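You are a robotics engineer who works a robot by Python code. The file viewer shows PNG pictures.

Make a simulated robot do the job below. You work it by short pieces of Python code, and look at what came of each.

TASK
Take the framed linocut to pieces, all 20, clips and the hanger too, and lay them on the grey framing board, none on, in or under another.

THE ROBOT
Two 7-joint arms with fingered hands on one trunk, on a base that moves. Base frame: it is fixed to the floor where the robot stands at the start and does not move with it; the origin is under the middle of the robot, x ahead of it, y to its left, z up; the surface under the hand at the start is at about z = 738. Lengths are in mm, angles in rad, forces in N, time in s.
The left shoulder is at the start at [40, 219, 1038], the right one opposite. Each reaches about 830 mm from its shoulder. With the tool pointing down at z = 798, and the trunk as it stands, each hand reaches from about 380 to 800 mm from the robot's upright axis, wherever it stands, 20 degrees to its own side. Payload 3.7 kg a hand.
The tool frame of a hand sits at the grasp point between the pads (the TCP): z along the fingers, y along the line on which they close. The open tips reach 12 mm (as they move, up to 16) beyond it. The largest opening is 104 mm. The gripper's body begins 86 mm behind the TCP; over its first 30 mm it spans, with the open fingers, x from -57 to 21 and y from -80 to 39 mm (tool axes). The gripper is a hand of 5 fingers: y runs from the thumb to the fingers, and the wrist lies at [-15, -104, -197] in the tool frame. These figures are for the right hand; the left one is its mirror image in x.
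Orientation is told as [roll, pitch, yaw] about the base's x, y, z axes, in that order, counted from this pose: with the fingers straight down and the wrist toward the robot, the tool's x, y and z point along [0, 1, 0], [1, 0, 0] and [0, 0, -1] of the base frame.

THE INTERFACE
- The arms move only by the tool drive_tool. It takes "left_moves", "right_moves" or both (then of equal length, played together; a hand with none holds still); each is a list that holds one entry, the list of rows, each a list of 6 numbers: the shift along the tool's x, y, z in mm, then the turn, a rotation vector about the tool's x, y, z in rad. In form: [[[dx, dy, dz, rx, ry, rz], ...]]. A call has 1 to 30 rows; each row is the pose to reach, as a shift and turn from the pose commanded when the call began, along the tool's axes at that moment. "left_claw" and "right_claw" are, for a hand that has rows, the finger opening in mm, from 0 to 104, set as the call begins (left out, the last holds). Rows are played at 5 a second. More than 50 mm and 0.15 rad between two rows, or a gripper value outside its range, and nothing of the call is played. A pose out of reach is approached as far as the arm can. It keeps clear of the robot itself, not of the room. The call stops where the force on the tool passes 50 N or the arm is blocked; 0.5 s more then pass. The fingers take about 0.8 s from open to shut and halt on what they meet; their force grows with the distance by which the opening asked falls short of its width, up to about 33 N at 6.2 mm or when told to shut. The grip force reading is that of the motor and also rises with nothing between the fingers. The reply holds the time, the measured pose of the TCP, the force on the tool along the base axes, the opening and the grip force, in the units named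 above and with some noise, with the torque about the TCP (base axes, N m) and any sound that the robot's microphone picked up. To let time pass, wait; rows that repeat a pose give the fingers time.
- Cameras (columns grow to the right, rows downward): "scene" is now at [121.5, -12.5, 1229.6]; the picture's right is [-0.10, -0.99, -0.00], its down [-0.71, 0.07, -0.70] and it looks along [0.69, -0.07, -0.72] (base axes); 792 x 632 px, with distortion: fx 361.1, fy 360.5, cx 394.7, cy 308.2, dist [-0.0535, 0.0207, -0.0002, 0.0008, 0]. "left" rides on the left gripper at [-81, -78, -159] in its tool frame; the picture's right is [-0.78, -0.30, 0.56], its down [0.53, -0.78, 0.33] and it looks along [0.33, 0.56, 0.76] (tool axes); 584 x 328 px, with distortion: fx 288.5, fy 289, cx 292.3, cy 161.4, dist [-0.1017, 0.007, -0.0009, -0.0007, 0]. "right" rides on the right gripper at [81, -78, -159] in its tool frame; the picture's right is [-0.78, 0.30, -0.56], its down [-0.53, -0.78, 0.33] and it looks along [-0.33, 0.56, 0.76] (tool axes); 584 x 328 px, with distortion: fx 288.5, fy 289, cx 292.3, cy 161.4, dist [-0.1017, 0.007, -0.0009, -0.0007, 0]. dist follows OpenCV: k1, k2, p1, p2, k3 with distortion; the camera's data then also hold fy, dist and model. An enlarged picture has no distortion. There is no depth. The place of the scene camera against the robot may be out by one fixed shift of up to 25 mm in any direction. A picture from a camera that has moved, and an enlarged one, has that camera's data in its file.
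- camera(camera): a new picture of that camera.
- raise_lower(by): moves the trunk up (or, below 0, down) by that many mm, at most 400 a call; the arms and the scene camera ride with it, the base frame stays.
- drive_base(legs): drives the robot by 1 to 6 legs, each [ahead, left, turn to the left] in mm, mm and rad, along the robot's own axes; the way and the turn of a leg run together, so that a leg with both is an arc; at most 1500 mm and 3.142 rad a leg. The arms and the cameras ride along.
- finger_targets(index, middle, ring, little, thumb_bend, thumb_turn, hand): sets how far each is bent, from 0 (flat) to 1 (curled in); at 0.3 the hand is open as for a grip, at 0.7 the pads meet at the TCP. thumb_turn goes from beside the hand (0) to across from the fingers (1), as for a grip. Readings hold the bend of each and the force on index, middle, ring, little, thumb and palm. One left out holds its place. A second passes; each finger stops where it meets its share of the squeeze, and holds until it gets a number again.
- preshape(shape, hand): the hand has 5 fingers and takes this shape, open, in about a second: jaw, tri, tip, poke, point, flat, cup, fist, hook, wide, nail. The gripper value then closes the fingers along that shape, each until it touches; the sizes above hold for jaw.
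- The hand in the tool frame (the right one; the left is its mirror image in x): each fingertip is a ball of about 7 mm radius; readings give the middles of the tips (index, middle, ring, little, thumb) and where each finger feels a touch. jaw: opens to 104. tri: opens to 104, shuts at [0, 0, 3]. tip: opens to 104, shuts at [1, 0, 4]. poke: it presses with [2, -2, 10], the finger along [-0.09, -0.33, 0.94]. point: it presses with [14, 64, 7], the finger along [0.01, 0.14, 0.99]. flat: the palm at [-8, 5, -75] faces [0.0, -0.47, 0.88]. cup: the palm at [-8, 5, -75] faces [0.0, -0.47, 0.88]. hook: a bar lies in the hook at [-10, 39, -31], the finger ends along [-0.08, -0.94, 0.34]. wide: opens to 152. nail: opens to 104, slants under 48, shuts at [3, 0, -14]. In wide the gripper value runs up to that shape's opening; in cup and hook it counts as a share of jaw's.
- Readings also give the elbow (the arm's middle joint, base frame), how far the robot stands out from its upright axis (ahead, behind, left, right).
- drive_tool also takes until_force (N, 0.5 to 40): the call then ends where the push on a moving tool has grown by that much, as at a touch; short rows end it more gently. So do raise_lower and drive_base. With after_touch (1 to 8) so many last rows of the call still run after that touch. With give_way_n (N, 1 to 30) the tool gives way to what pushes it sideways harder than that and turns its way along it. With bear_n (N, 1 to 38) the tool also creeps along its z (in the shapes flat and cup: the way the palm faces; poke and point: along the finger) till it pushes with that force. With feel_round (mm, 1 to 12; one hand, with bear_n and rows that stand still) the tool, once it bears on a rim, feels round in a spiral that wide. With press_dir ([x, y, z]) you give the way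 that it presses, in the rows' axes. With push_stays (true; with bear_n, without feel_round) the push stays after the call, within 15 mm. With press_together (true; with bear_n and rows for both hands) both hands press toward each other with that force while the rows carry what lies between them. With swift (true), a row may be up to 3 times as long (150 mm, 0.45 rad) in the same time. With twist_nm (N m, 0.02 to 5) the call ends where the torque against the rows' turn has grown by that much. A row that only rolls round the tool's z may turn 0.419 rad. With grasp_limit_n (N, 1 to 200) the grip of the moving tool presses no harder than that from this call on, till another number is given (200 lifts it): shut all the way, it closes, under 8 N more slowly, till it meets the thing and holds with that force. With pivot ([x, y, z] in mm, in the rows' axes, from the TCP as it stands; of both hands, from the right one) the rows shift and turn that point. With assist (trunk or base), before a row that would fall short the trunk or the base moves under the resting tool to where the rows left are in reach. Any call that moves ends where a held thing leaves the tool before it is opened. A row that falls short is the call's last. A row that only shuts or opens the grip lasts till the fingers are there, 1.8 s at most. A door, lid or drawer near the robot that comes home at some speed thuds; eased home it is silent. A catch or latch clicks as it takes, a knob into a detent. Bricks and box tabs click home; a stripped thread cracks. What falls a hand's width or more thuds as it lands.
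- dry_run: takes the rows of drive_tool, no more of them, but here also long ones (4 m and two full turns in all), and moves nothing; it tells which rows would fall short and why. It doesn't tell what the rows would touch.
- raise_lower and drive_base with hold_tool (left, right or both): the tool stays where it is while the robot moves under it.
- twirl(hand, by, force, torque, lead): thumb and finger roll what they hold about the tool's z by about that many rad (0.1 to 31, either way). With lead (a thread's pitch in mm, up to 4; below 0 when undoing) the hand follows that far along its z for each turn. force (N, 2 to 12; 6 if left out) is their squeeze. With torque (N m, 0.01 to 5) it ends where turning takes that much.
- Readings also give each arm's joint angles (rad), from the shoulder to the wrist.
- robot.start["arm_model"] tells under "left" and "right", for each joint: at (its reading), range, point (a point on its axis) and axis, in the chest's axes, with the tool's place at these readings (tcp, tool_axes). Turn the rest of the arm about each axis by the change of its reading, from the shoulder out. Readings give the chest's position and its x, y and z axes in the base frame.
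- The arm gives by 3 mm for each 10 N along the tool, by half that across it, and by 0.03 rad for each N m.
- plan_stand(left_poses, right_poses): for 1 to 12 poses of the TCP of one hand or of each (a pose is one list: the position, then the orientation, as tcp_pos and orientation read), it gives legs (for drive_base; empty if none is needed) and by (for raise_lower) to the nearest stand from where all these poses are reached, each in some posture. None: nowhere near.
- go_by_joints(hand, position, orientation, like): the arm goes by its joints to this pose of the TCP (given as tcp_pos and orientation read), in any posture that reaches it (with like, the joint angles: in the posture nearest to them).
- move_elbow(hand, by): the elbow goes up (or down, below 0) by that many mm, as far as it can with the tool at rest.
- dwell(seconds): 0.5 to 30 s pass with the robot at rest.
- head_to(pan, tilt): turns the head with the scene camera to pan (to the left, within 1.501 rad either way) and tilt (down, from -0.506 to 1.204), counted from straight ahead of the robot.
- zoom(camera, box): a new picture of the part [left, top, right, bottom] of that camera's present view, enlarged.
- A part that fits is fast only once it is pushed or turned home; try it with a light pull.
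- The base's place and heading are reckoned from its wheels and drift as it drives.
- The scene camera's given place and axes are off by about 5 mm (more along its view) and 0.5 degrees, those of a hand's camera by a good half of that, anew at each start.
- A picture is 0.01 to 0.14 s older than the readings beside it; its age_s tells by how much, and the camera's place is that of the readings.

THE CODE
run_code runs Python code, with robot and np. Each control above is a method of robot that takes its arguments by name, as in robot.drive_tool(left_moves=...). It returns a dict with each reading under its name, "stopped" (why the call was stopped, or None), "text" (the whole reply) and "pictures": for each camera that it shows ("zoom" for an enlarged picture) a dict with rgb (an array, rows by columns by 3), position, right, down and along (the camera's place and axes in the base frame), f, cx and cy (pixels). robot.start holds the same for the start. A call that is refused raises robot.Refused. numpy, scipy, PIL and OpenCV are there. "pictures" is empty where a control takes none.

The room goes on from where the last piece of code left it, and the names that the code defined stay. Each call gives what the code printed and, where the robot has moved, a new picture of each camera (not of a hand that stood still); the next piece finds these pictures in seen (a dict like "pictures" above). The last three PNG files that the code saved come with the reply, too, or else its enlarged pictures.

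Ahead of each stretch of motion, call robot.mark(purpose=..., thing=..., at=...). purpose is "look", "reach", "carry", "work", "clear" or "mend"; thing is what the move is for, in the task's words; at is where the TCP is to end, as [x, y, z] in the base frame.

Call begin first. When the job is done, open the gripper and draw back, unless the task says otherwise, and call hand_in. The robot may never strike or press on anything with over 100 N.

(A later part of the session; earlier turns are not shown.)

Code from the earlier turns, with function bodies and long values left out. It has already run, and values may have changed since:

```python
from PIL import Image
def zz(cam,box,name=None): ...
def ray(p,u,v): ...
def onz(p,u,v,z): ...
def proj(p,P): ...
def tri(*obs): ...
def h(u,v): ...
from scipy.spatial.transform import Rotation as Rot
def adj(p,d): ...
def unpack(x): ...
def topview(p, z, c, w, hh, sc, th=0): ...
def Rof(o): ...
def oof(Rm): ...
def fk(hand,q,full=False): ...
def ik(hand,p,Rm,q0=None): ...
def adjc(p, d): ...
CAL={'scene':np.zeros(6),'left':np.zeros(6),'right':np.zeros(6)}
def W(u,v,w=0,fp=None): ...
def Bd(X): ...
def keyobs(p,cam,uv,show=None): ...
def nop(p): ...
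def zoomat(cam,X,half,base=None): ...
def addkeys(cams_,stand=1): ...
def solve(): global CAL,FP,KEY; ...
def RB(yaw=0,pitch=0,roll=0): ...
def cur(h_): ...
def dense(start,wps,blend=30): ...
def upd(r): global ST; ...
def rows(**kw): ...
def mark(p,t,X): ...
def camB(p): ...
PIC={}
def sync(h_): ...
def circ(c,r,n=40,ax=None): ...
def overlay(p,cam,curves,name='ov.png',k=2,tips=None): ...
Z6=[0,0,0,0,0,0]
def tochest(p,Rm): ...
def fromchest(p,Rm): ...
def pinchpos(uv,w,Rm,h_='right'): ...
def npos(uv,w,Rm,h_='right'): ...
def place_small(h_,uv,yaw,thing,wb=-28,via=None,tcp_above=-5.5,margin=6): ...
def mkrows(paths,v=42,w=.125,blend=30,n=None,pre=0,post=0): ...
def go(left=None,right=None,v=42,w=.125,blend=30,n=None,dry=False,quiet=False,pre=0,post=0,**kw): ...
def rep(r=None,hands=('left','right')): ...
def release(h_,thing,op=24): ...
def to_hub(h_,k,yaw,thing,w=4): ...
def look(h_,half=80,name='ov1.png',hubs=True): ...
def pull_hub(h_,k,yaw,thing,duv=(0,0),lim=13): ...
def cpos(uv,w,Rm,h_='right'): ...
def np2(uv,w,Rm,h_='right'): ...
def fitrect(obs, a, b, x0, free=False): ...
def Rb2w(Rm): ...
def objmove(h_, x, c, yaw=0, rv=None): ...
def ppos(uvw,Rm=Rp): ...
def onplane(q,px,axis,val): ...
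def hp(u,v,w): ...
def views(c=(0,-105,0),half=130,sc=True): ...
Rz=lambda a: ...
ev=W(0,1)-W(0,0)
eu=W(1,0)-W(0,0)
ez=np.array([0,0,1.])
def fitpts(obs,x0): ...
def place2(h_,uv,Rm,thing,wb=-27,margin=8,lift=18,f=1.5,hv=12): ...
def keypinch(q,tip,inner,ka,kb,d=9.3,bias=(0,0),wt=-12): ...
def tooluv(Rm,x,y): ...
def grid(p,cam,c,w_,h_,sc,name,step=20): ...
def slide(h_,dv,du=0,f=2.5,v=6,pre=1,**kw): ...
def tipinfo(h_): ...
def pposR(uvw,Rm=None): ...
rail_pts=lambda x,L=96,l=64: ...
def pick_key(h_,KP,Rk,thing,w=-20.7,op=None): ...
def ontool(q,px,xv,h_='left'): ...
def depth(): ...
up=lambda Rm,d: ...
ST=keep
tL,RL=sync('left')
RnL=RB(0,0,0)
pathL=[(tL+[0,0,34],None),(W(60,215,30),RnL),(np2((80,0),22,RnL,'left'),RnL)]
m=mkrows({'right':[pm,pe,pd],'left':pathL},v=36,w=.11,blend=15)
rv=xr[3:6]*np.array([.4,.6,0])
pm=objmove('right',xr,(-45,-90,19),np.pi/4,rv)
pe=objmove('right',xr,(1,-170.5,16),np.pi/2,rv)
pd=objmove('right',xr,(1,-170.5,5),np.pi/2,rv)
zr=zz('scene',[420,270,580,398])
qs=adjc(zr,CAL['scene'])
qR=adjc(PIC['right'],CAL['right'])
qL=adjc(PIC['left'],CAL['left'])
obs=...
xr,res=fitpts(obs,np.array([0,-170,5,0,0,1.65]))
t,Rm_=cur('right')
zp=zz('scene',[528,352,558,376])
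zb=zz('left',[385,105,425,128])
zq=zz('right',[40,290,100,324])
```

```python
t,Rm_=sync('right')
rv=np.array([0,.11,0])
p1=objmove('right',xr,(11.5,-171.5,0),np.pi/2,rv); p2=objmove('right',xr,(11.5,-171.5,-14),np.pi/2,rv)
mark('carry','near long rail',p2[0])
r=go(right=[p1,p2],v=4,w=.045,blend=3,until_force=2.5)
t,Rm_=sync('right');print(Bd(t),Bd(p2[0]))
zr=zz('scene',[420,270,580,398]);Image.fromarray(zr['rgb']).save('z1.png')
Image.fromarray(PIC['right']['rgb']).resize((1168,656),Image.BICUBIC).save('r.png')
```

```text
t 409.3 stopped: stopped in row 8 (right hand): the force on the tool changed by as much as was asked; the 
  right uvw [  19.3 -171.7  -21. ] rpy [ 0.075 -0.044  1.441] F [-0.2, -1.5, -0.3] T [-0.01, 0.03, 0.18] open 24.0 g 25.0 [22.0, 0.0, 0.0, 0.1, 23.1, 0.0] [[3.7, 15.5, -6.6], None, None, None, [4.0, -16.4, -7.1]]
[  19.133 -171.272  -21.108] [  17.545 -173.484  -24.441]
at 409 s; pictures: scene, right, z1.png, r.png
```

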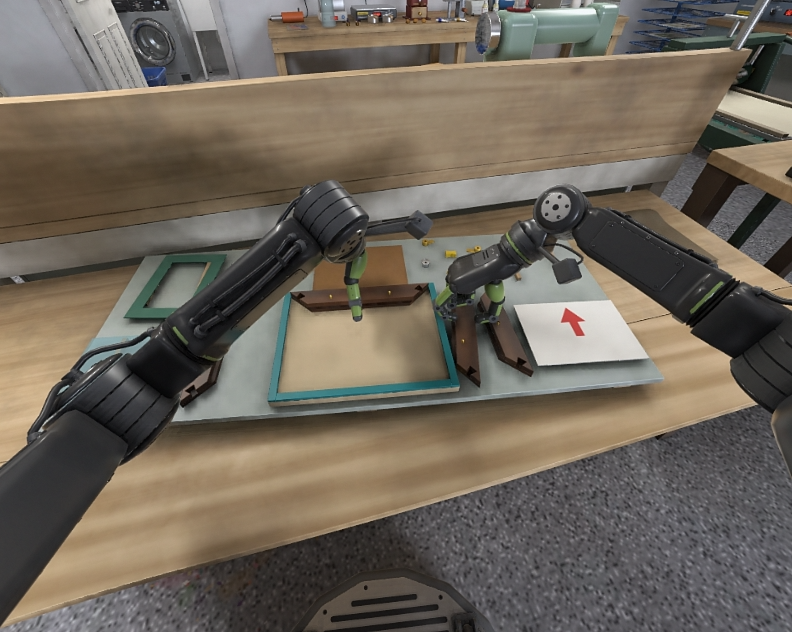

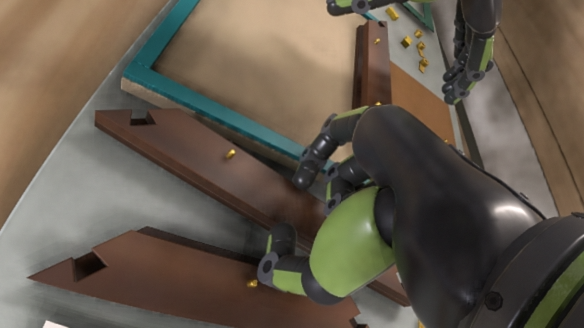

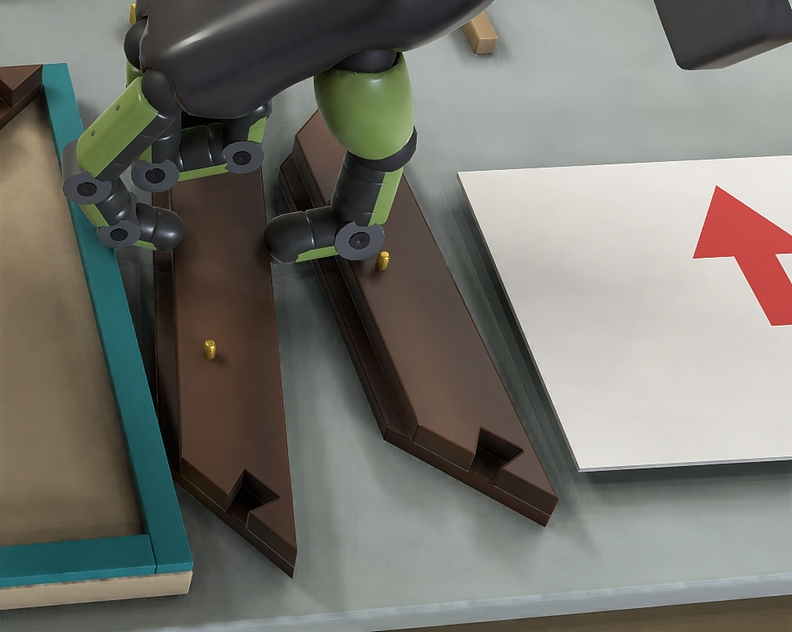

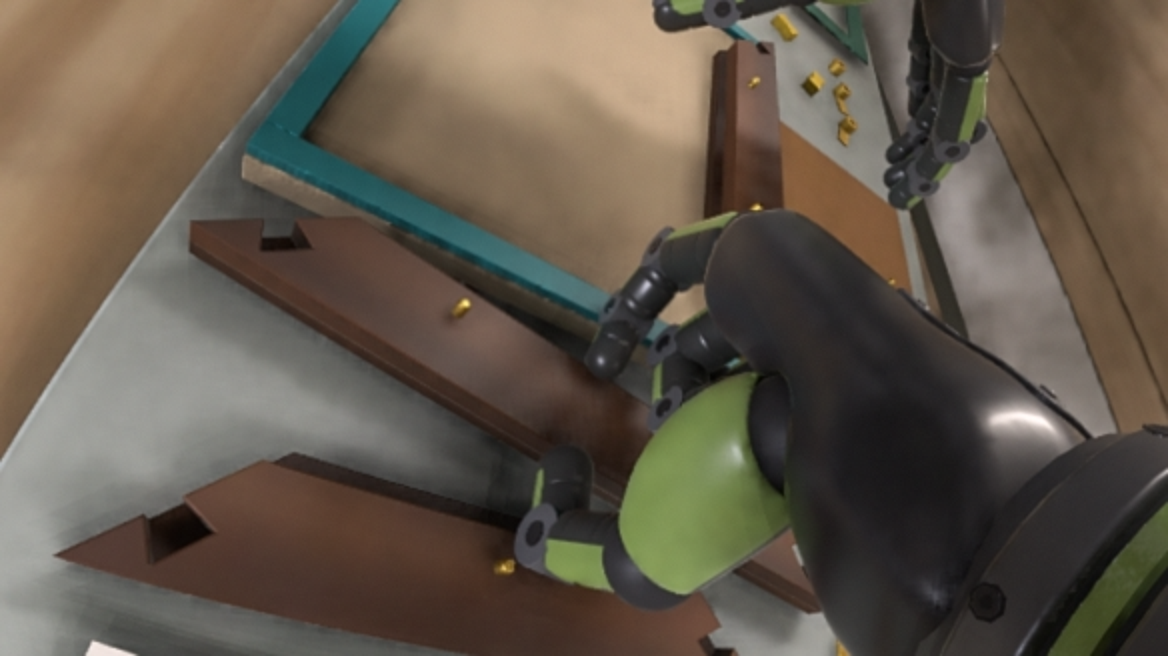

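```python
sync('left');Image.fromarray(PIC['left']['rgb']).resize((1168,656),Image.BICUBIC).save('l.png')
qs=adjc(zr,CAL['scene']);qR=adjc(PIC['right'],CAL['right']);qL=adjc(PIC['left'],CAL['left'])
obs=[(qR,(-16,121.5,0),h(190,221)),(qR,(-16,121.5,-15),h(191,252)),(qR,(16,89.5,0),h(358,217)),(qR,(5.2,50,6.6),h(465,303)),(qR,(-16,-121.5,-15),h(813,612)),
(qs,(-16,121.5,0),(297,550)),(qs,(-16,121.5,-15),(293,577)),(qs,(16,89.5,0),(182,459)),(qs,(5.2,50,6.6),(209,343))]
xr,res=fitpts(obs,np.array([10,-170,-10,0,0,1.4]));print(xr.round(3),res,Rot.from_rotvec(xr[3:]).as_euler('xyz').round(3))
for mp in[(-16,121.5,-15),(-16,-121.5,-15),(24,81.5,-15),(24,-81.5,-15)]: print(mp,(xr[:3]+Rot.from_rotvec(xr[3:]).apply(mp)).round(1))
zq=zz('left',[440,0,584,130]);Image.fromarray(zq['rgb']).resize((zq['rgb'].shape[1]*2,zq['rgb'].shape[0]*2),Image.BICUBIC).save('ov2.png')
```

```text
[  13.562 -169.476  -10.365   -0.074    0.086    1.399] [ 1.9 -1.   0.7 -0.3  2.3 -0.2  1.7 -0.5 -0.1 -0.2  1.5  1.3  1.7  1.6  0.7  1.1  1.4  1.1] [-0.002  0.104  1.401]
(-16, 121.5, -15) [-109.1 -166.1  -23.8]
(-16, -121.5, -15) [ 130.4 -207.3  -23.4]
(24, 81.5, -15) [ -63.  -133.7  -27.9]
(24, -81.5, -15) [  97.7 -161.3  -27.7]
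at 409 s; pictures: l.png, ov2.png
```

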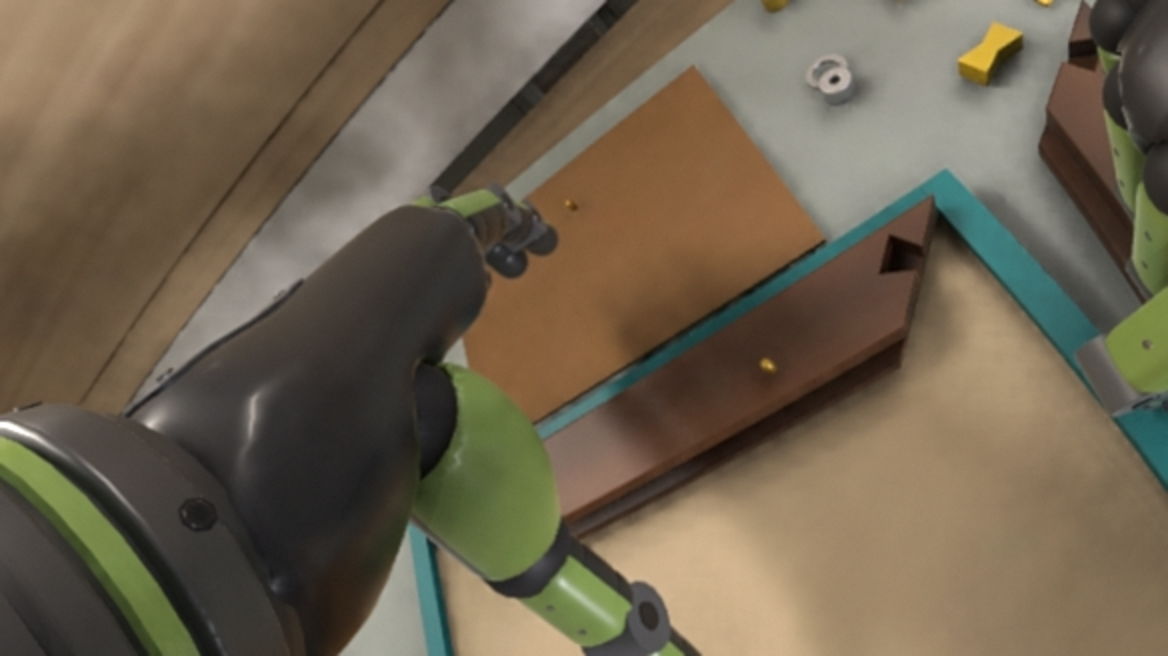

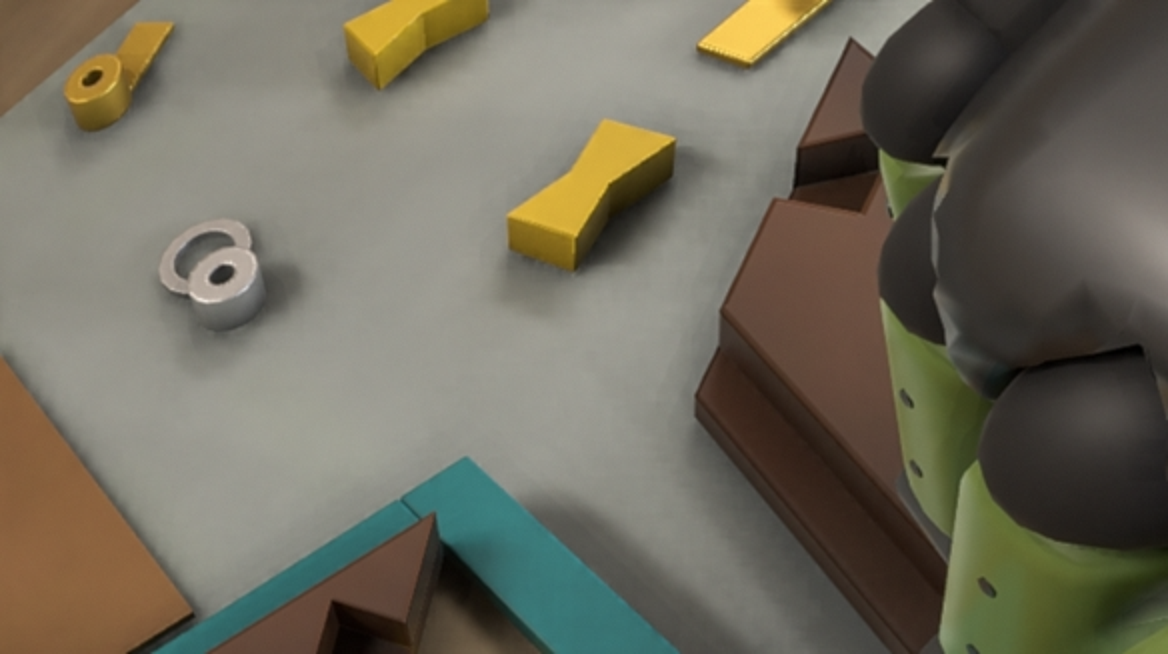

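```python
t,Rm_=sync('right'); c=W(*xr[:3]); D=Rz(.17)
tn=c+D@(t-c)-1.5*eu-1*ev+.3*ez
mark('carry','near long rail',tn)
r=go(right=[(tn,D@Rm_)],v=4,w=.05,post=1)
t,Rm_=sync('right');print(Bd(t))
zr=zz('scene',[420,270,580,398]);Image.fromarray(zr['rgb']).save('z1.png')
zq=zz('left',[440,0,584,130]);Image.fromarray(zq['rgb']).resize((zq['rgb'].shape[1]*2,zq['rgb'].shape[0]*2),Image.BICUBIC).save('ov2.png')
```

```text
t 410.7 stopped: 
  right uvw [  18.2 -171.7  -20.6] rpy [ 0.08  -0.053  1.601] F [0.3, -1.0, -0.5] T [0.01, -0.03, -0.02] open 23.8 g 24.7 [19.8, 0.0, 0.0, 0.0, 19.7, 0.1] [[1.1, 15.6, -8.3], None, None, None, [6.0, -16.7, -6.7]]
[  17.801 -172.809  -20.32 ]
at 411 s; pictures: scene, right, z1.png, ov2.png
```

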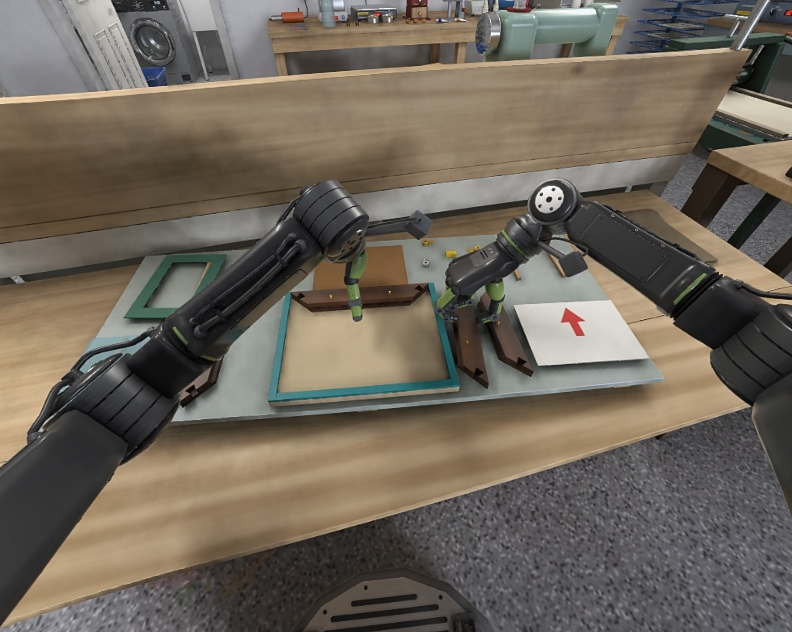

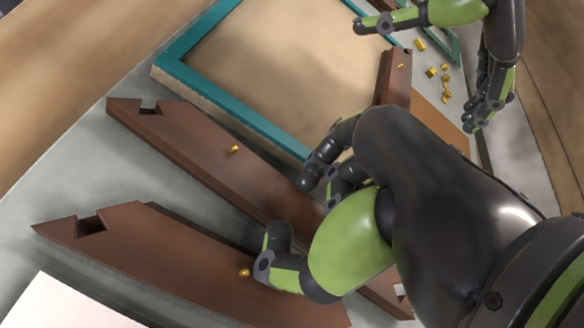

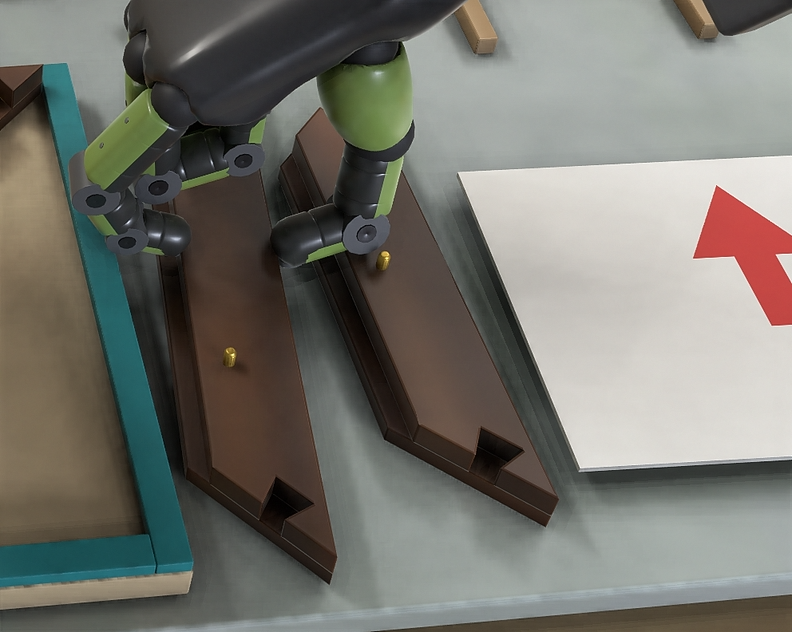

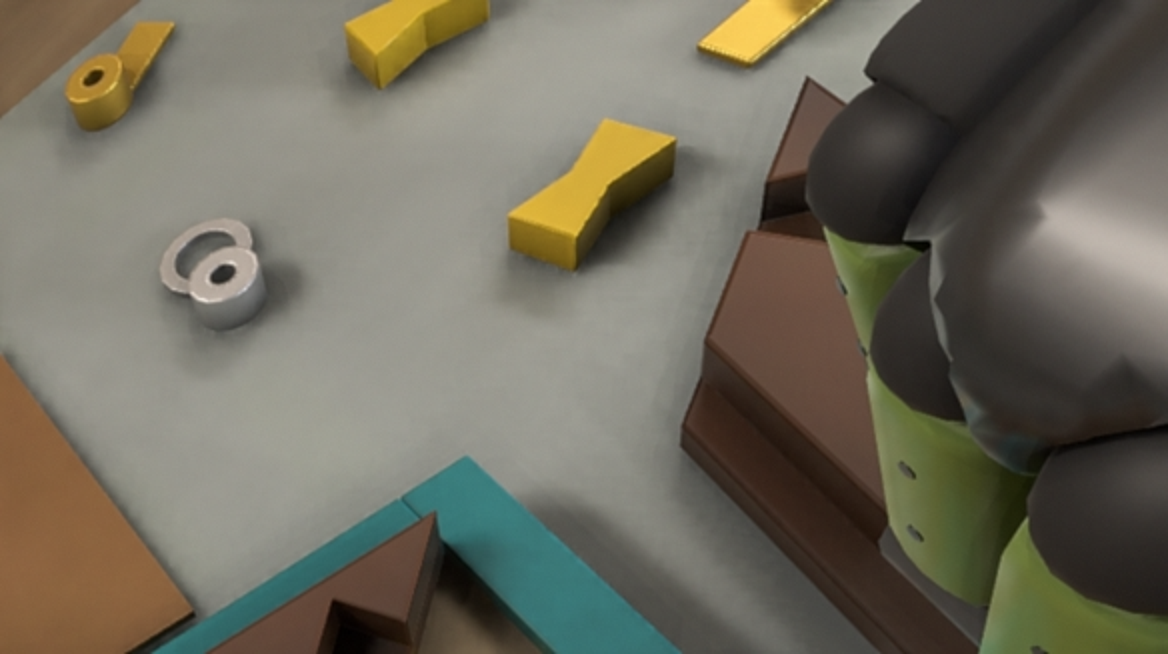

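```python
release('right','near long rail',op=37); rep(ST,['right'])
mark('reach','far long rail',np2((80,0),-8.5,RnL,'left'))
r=upd(robot.preshape(shape='nail',hand='left'))
sync('left');sync('right')
zr=zz('scene',[420,270,580,398]);Image.fromarray(zr['rgb']).save('z1.png')
qL=adjc(PIC['left'],CAL['left'])
print([onplane(qL,h(*px),2,0).round(1) for px in[(933,196),(906,330)]],onplane(qL,h(765,361),2,6.6).round(1))
overlay(PIC['left'],'left',[np.array([W(96,121.5),W(96,-121.5),W(64,-89.5),W(64,89.5)])],'l.png')
```

```text
t 412.0 stopped: 
  right uvw [  18.2 -171.6  -20.5] rpy [ 0.081 -0.048  1.598] F [-0.4, -0.1, 1.7] T [-0.05, 0.01, 0.03] open 40.4 g 0.1 [0.0, 0.0, 0.0, 0.1, 1.0, 0.0] [None, None, None, None, [-3.4, -43.3, -11.3]]
  > right_mean force: [-0.51, 0.23, 0.97]
[array([  96.1, -122.5,    0. ]), array([ 63.3, -91.6,   0. ])] [ 75.5 -51.5   6.6]
at 413 s; pictures: scene, right, left, z1.png, l.png
```

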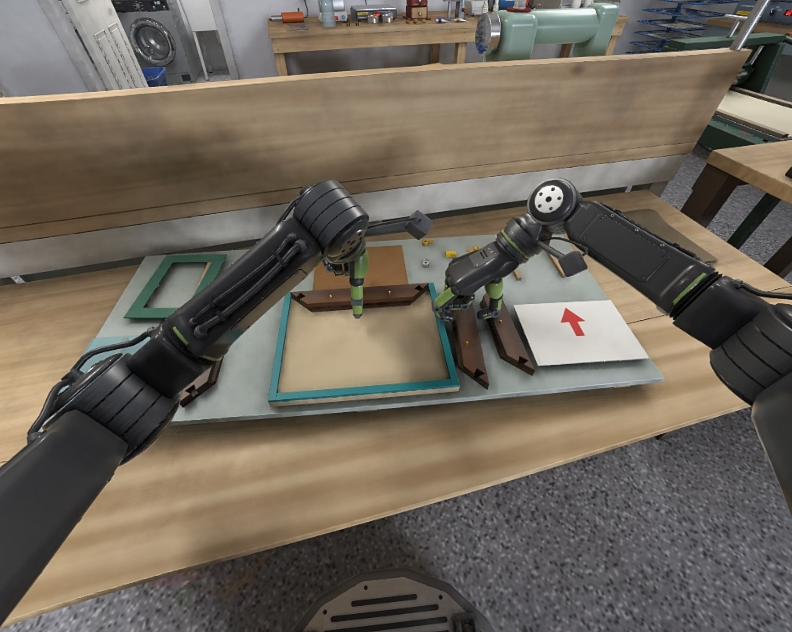

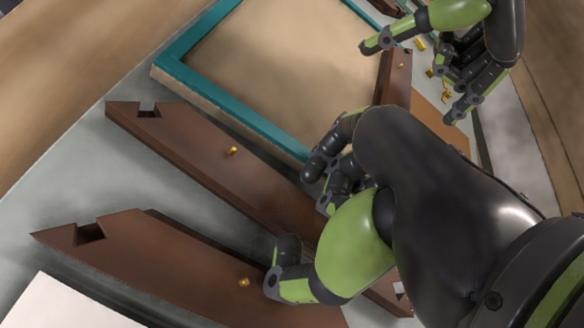

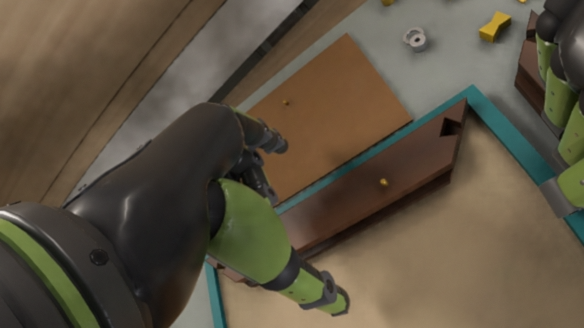

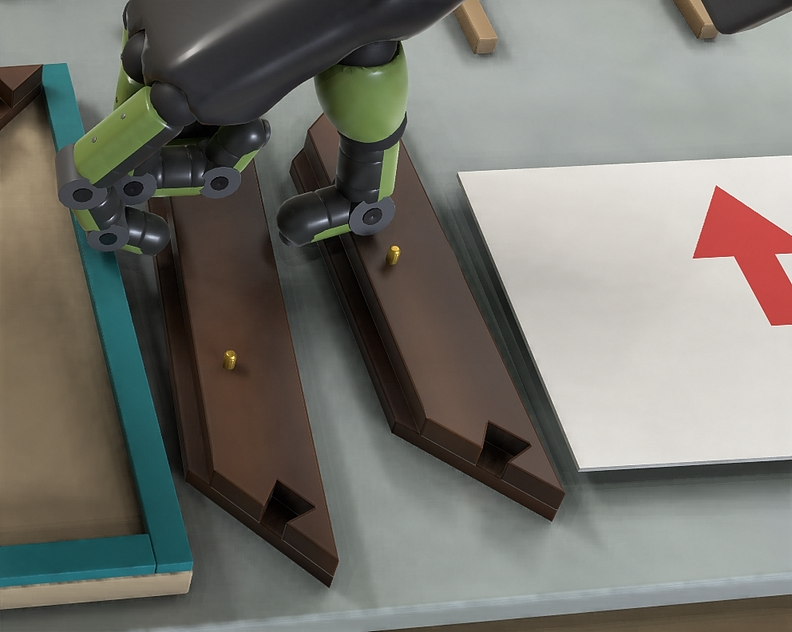

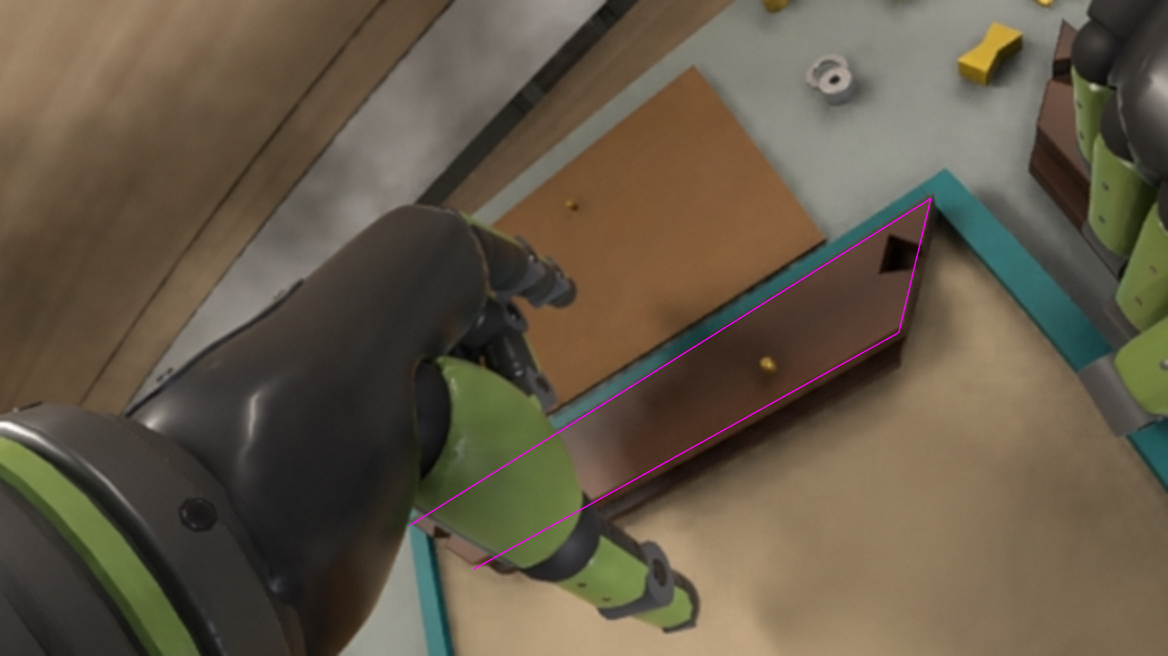

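```python
tR,RR=sync('right');sync('left')
RnL=RB(0,.055,0)
pR=[(tR+[0,0,45],None),(W(-110,-260,130),RB(1.1,0,0))]
pL=[(np2((80.3,0),7,RnL,'left'),RnL)]
print(go(right=pR,left=pL,dry=True)[:60])
mark('reach','far long rail',np2((80.3,0),-8.5,RnL,'left'))
r=go(right=pR,left=pL,v=36,blend=20,left_claw=40)
t,Rm_=sync('left'); print(Bd(t+Rm_@np.array([-3.1,-.8,-5.8])),[Bd(t+Rm_@np.array(f)).round(1) for f in ST['left_fingertips']])
p=zoomat('left',W(80,0,5),110,PIC['left']); overlay(p,'left',[np.array([W(96,-30),W(96,30),W(64,30),W(64,-30),W(96,-30)])],'ov1.png',tips='left')
sync('right');Image.fromarray(PIC['right']['rgb']).resize((1168,656),Image.BICUBIC).save('r.png')
zr=zz('scene',[420,270,580,398]);Image.fromarray(zr['rgb']).save('z1.png')
```

```text
every row is in reach
left fingertips at the last pose, as n
t 415.2 stopped: 
  left uvw [81.8  5.6  0.6] rpy [-0.002  0.058 -0.002] F [-0.2, -0.1, -0.3] T [0.01, 0.01, 0.02] open 41.3 g 0.1 [0.1, 0.0, 0.1, 0.0, 0.1, 0.1] 
  right uvw [-109.9 -258.6  128.1] rpy [-0.005  0.     1.106] F [0.6, 0.0, 0.2] T [-0.05, 0.01, -0.02] open 36.8 g 0.0 [0.0, 0.0, 0.1, 0.0, 0.0, 0.1] 
[81.186  0.865  6.65 ] [array([110.5,   3.7,  13.3]), array([80.3, 13. , 47.8]), array([77.8, 28. , 55.6]), array([75.1, 40.4, 63.7]), array([54.2,  3.6, 18. ])]
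at 415 s; pictures: scene, right, left, ov1.png, r.png, z1.png
```

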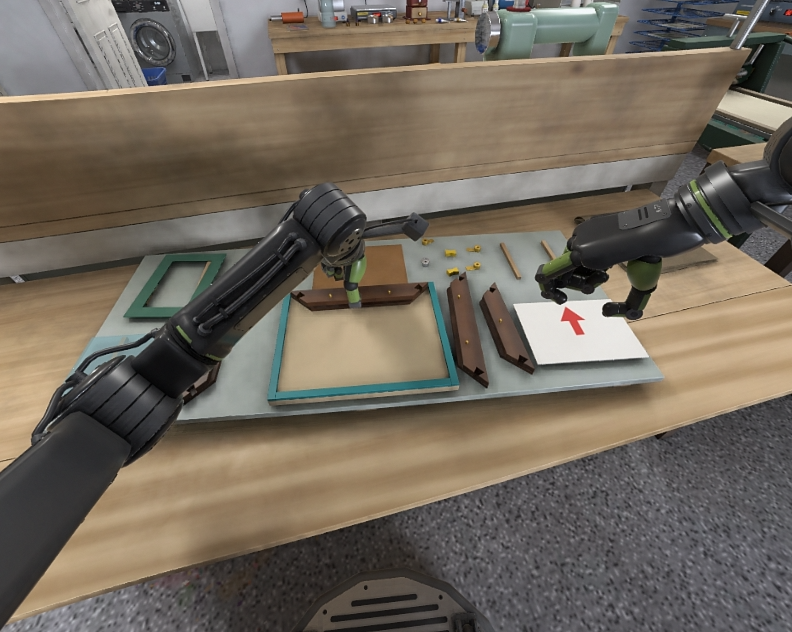

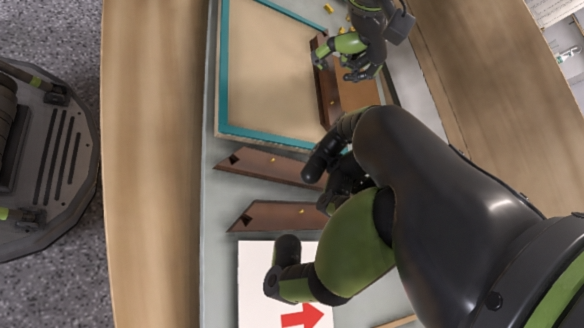

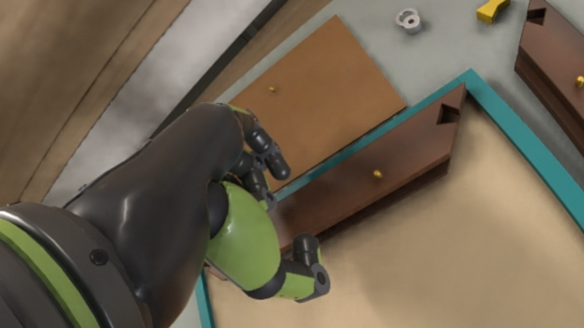

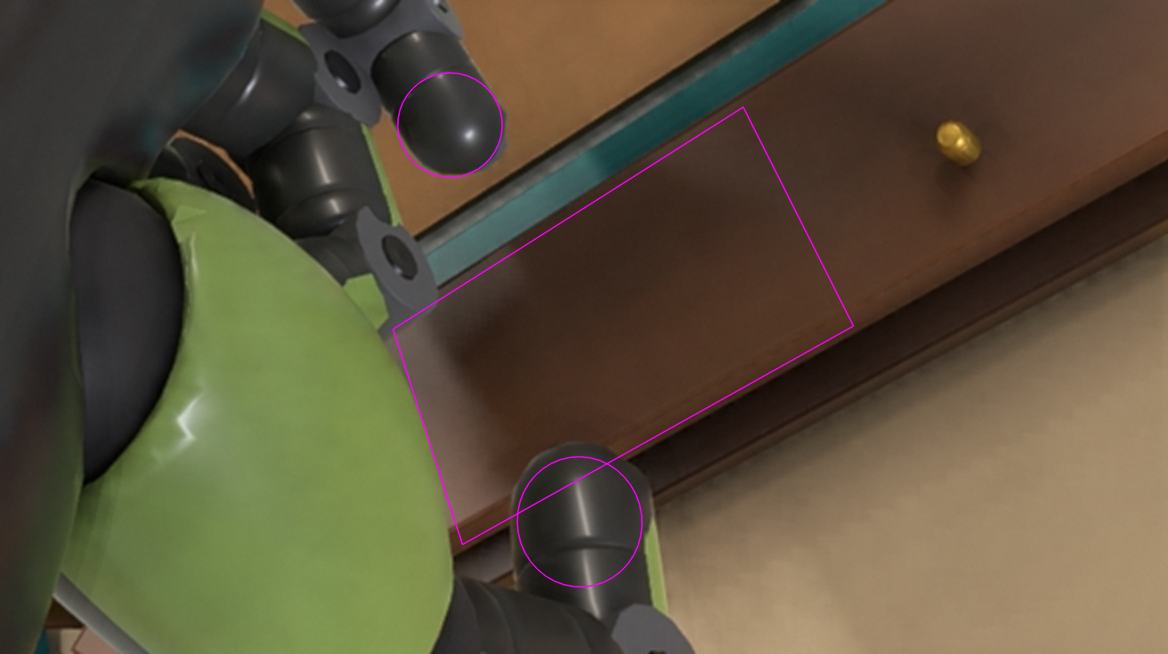

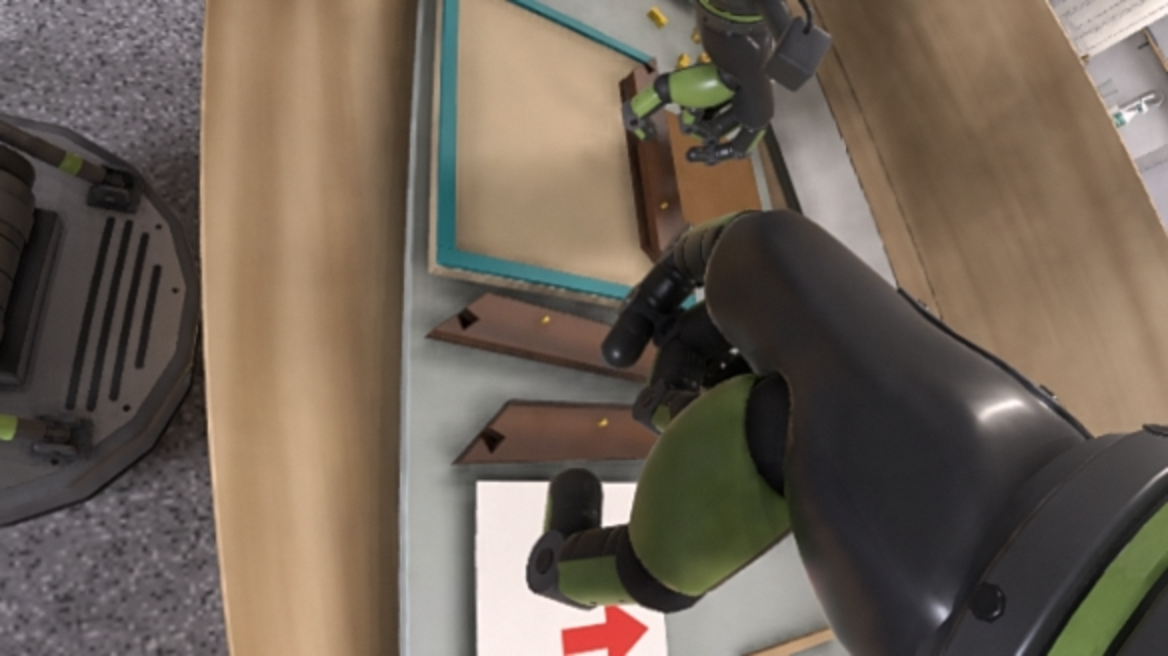

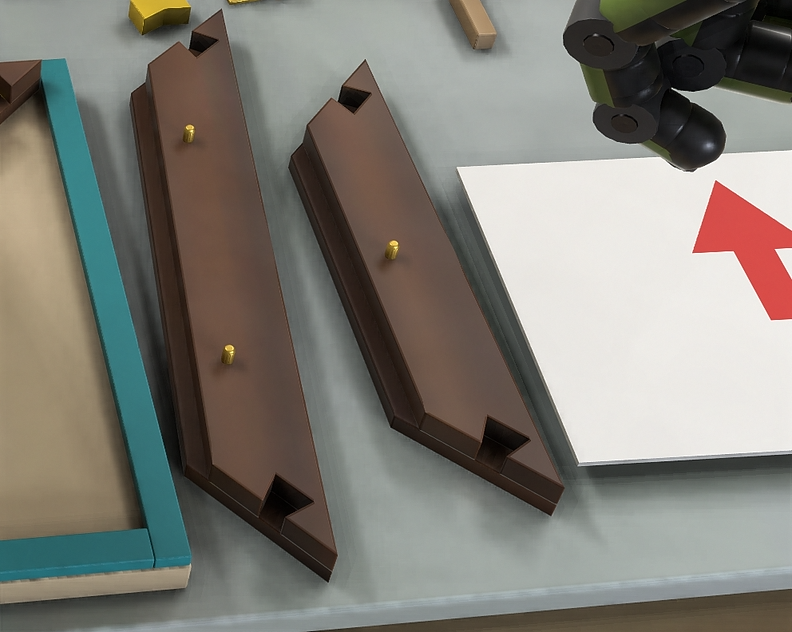

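```python
r=go(left=[(np2((80.0,-2),3,RnL,'left'),RnL),(np2((80.0,-2),-10.5,RnL,'left'),RnL)],v=3.5,blend=2,until_force=2,left_claw=37)
t,Rm_=sync('left'); b=Bd(t+Rm_@np.array([-3.1,-.8,-5.8])); print(b,[Bd(t+Rm_@np.array(f)).round(1) for f in ST['left_fingertips']])
print([None if c is None else Bd(t+Rm_@np.array(c)).round(1) for c in ST['left_touch']],ST['left_finger forces'])
if b[2]<-6:
    mark('work','far long rail',t)
    r=rows(left_moves=[[Z6]],left_claw=0,grasp_limit_n=22)
    t,Rm_=sync('left'); print(Bd(t),[Bd(t+Rm_@np.array(f)).round(1) for f in ST['left_fingertips']])
    print([None if c is None else Bd(t+Rm_@np.array(c)).round(1) for c in ST['left_touch']])
p=zoomat('left',W(80,0,5),110,PIC['left']); overlay(p,'left',[],'ov1.png')
```

```text
t 416.9 stopped: 
  left uvw [ 80.5   0.3 -15.6] rpy [ 0.005  0.052 -0.002] F [0.0, 0.1, 1.6] T [-0.03, -0.06, 0.03] open 37.5 g 0.1 [1.9, 0.0, 0.0, 0.1, 0.0, 0.0] [[-4.7, 21.6, -7.4], None, None, None, None]
[ 80.793  -3.377 -10.88 ] [array([108.2,  -2. ,  -4.6]), array([79.8,  8.3, 30.4]), array([78.5, 23. , 39.7]), array([77.5, 35.8, 46.2]), array([56. , -2. , -0.1])]
[array([103.2,  -5. , -10.5]), None, None, None, None] [1.9, 0.0, 0.0, 0.1, 0.0, 0.0]
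t 418.2 stopped: 
  left uvw [ 80.6   0.4 -15.1] rpy [ 0.005  0.052 -0.004] F [-0.1, 1.1, 3.3] T [0.0, -0.09, 0.0] open 26.8 g 22.1 [18.9, 0.1, 0.1, 0.1, 18.5, 0.1] [[1.4, 16.0, -9.0], None, None, None, [-0.5, -16.9, -10.3]]
  > left_mean force: [0.2, 0.15, 2.54]
[ 81.281  -0.146 -16.226] [array([101.6,  -2.6,  -3.6]), array([80.1,  9. , 37.9]), array([77.2, 23.6, 45.5]), array([77.4, 35.1, 50.9]), array([60. , -2. ,  0.6])]
[array([97.7,  1.2, -8.1]), None, None, None, array([65. , -0.7, -5. ])]
at 418 s; pictures: scene, left, ov1.png
```

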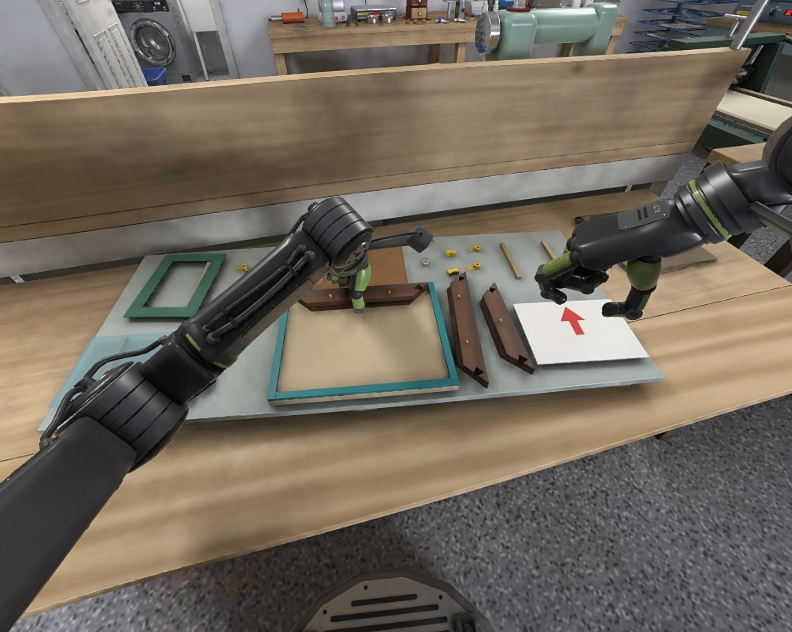

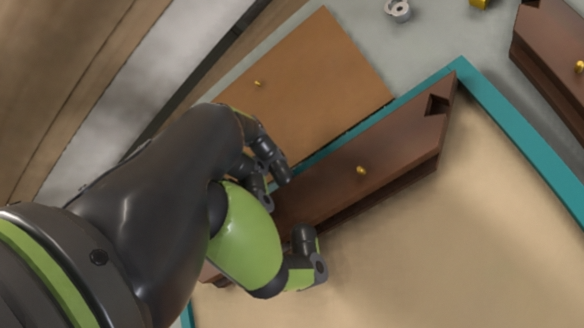

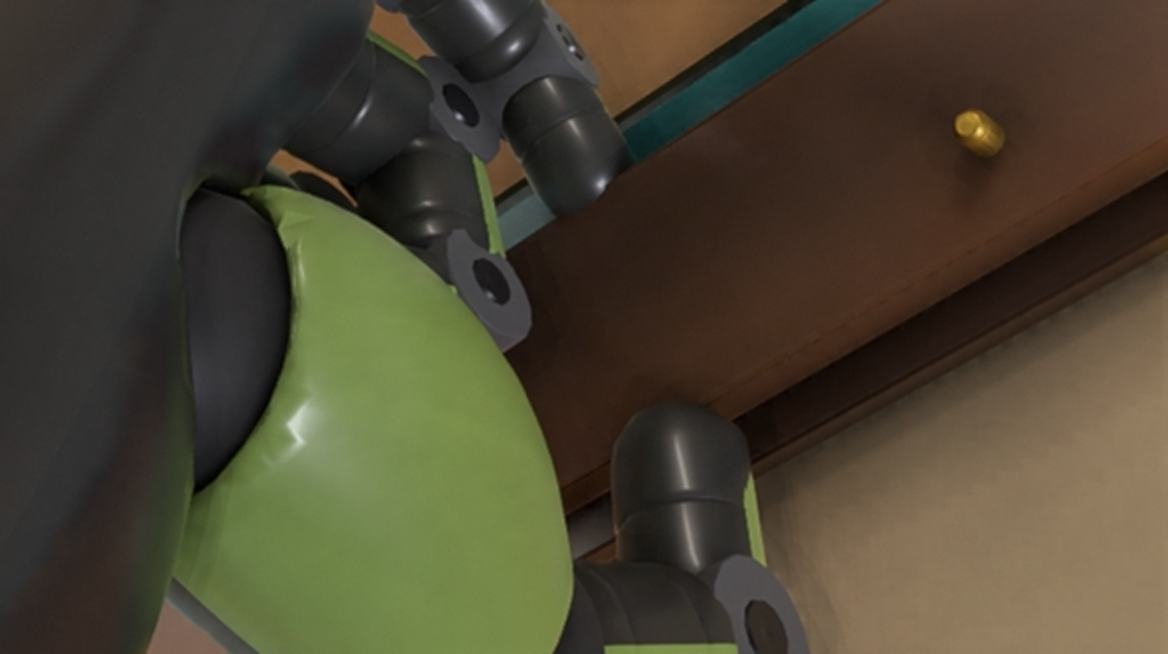

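```python
t,Rm_=sync('left')
x0=np.array([81,-1,0,0,0,0.])
pm=objmove('left',x0,(45,86,21),-np.pi/4); pe=objmove('left',x0,(10,173,18),-np.pi/2); pd=objmove('left',x0,(10,173,7),-np.pi/2)
path=[(t+[0,0,20],None),pm,pe,pd]
m=mkrows({'left':path},v=30,w=.11,blend=10)
rw=m['left_moves'][0]; print(np.round(rw[:4],1))
rw=[[x*.35 for x in rw[0]]]+rw; m={'left_moves':[rw]}
d=robot.dry_run(**m)['text']; print(d[:60])
if d.startswith('every row'):
    mark('carry','far long rail',pd[0]-19*ez)
    r=rows(**m)
t,Rm_=sync('left');print(Bd(t))
zr=zz('scene',[160,270,340,414]);Image.fromarray(zr['rgb']).save('z1.png')
Image.fromarray(PIC['left']['rgb']).resize((1168,656),Image.BICUBIC).save('l.png')
```

```text
[[  0.2  -0.7 -11.9  -0.   -0.   -0. ]
 [  7.4  -4.  -19.7  -0.    0.    0.1]
 [ 19.3  -9.  -19.7  -0.    0.    0.2]
 [ 31.3 -13.9 -19.5  -0.    0.    0.3]]
every row is in reach
left fingertips at the last pose, as n
t 422.6 stopped: 
  left uvw [ 10.4 173.7 -11.1] rpy [-0.003  0.053 -1.566] F [0.7, -0.1, -0.3] T [-0.01, -0.03, 0.01] open 26.1 g 22.0 [18.3, 0.0, 0.0, 0.1, 18.4, 0.0] [[-0.3, 16.0, -9.3], None, None, None, [-0.8, -16.3, -9.7]]
[  9.85  173.315 -10.645]
at 423 s; pictures: scene, left, z1.png, l.png
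```

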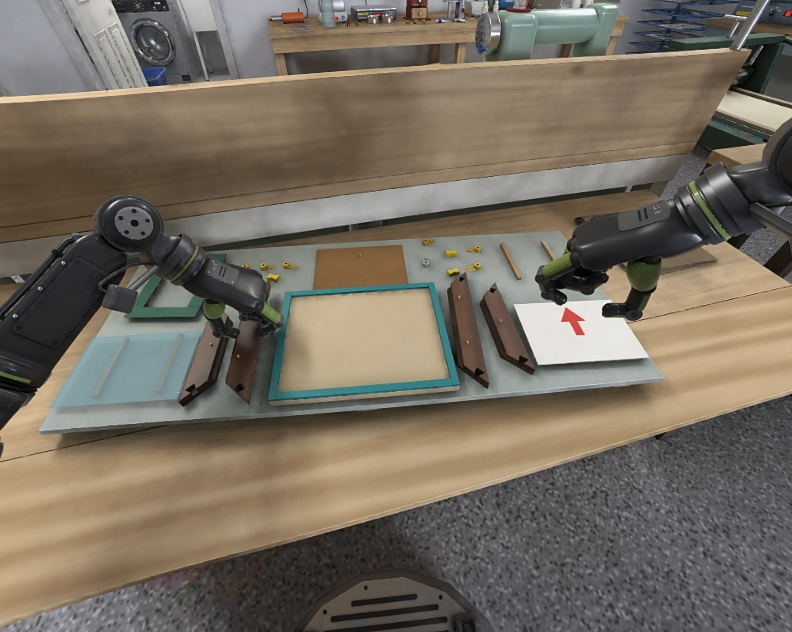

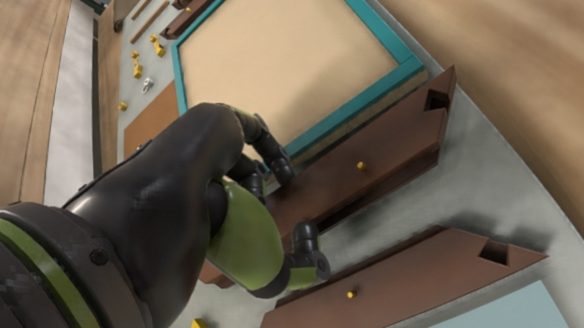

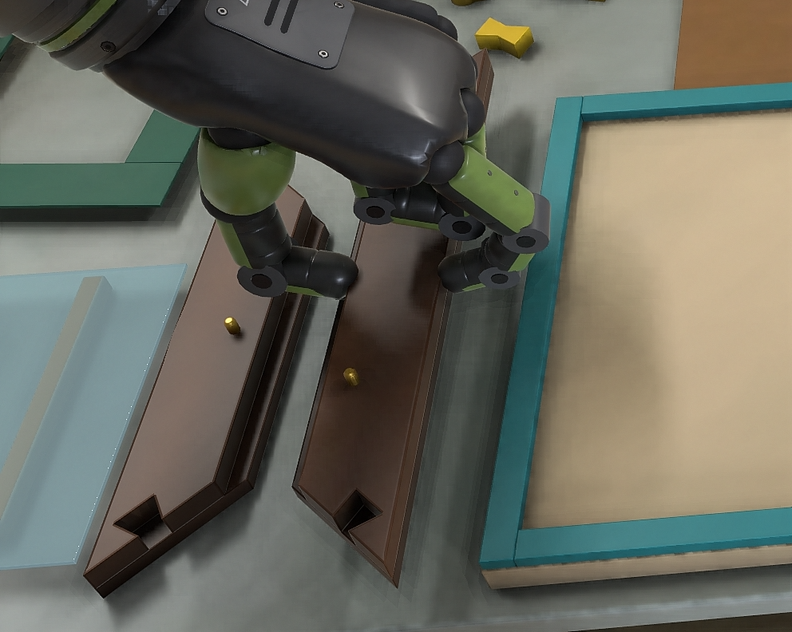

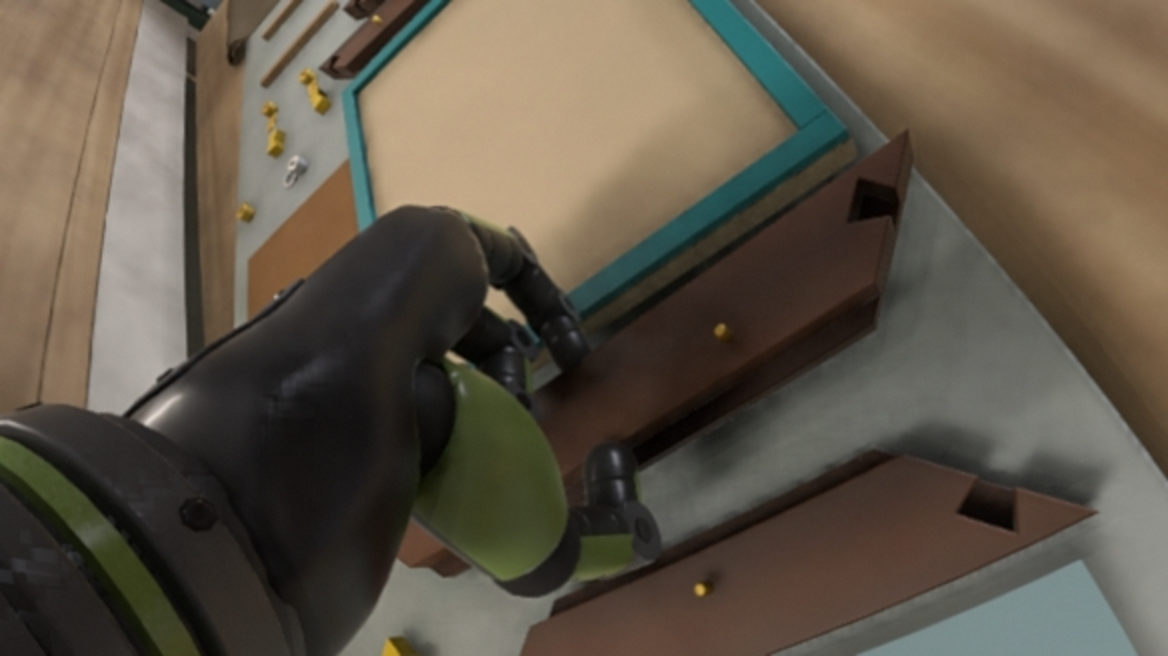

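```python
qs=adjc(zr,CAL['scene']);qL=adjc(PIC['left'],CAL['left'])
obs=[(qL,(16,-121.5,0),h(907,129)),(qL,(-16,-89.5,0),h(877,286)),(qL,(-5.2,-50,6.6),h(719,329)),
(qs,(16,-121.5,0),(386,568)),(qs,(-16,-89.5,0),(297,485)),(qs,(-5.2,-50,6.6),(349,372)),(qs,(16,121.5,0),(485,52))]
xr,res=fitpts(obs,np.array([10,173,5,0,0,-1.57]));e=Rot.from_rotvec(xr[3:]).as_euler('xyz');print(xr.round(3),res,e.round(3))
t,Rm_=sync('left')
if abs(e[0])<.08 and abs(e[1])<.12 and abs(e[2]+np.pi/2)<.1:
    rv=np.array([e[0]*.3,e[1]*.6,0])
    p1=objmove('left',xr,(10,173,-2),-np.pi/2,rv); p2=objmove('left',xr,(10,173,-16),-np.pi/2,rv)
    mark('carry','far long rail',p2[0]+4*ez)
    r=go(left=[p1,p2],v=4,w=.04,blend=3,until_force=2.5)
    t,Rm_=sync('left');print(Bd(t),Bd(p2[0]))
zr=zz('scene',[160,270,340,414]);Image.fromarray(zr['rgb']).save('z1.png')
```

```text
[  6.55  174.789   3.4     0.028   0.073  -1.54 ] [ 2.4  0.5  1.4 -0.3  1.6  0.6  0.8 -1.9  1.  -1.1  1.4 -1.1 -0.2 -0.1] [-0.028  0.065 -1.541]
t 424.1 stopped: stopped in row 5 (left hand): the force on the tool changed by as much as was asked; the c
  left uvw [ 14.6 172.7 -19.4] rpy [ 0.024  0.027 -1.602] F [-0.7, 1.6, -0.1] T [-0.07, 0.01, 0.0] open 26.1 g 21.6 [19.5, 0.0, 0.0, 0.0, 18.5, 0.0] [[-1.7, 15.5, -9.0], None, None, None, [-0.4, -16.4, -9.8]]
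[ 13.841 172.367 -19.261] [ 13.523 171.063 -29.934]
at 424 s; pictures: scene, left, z1.png
```

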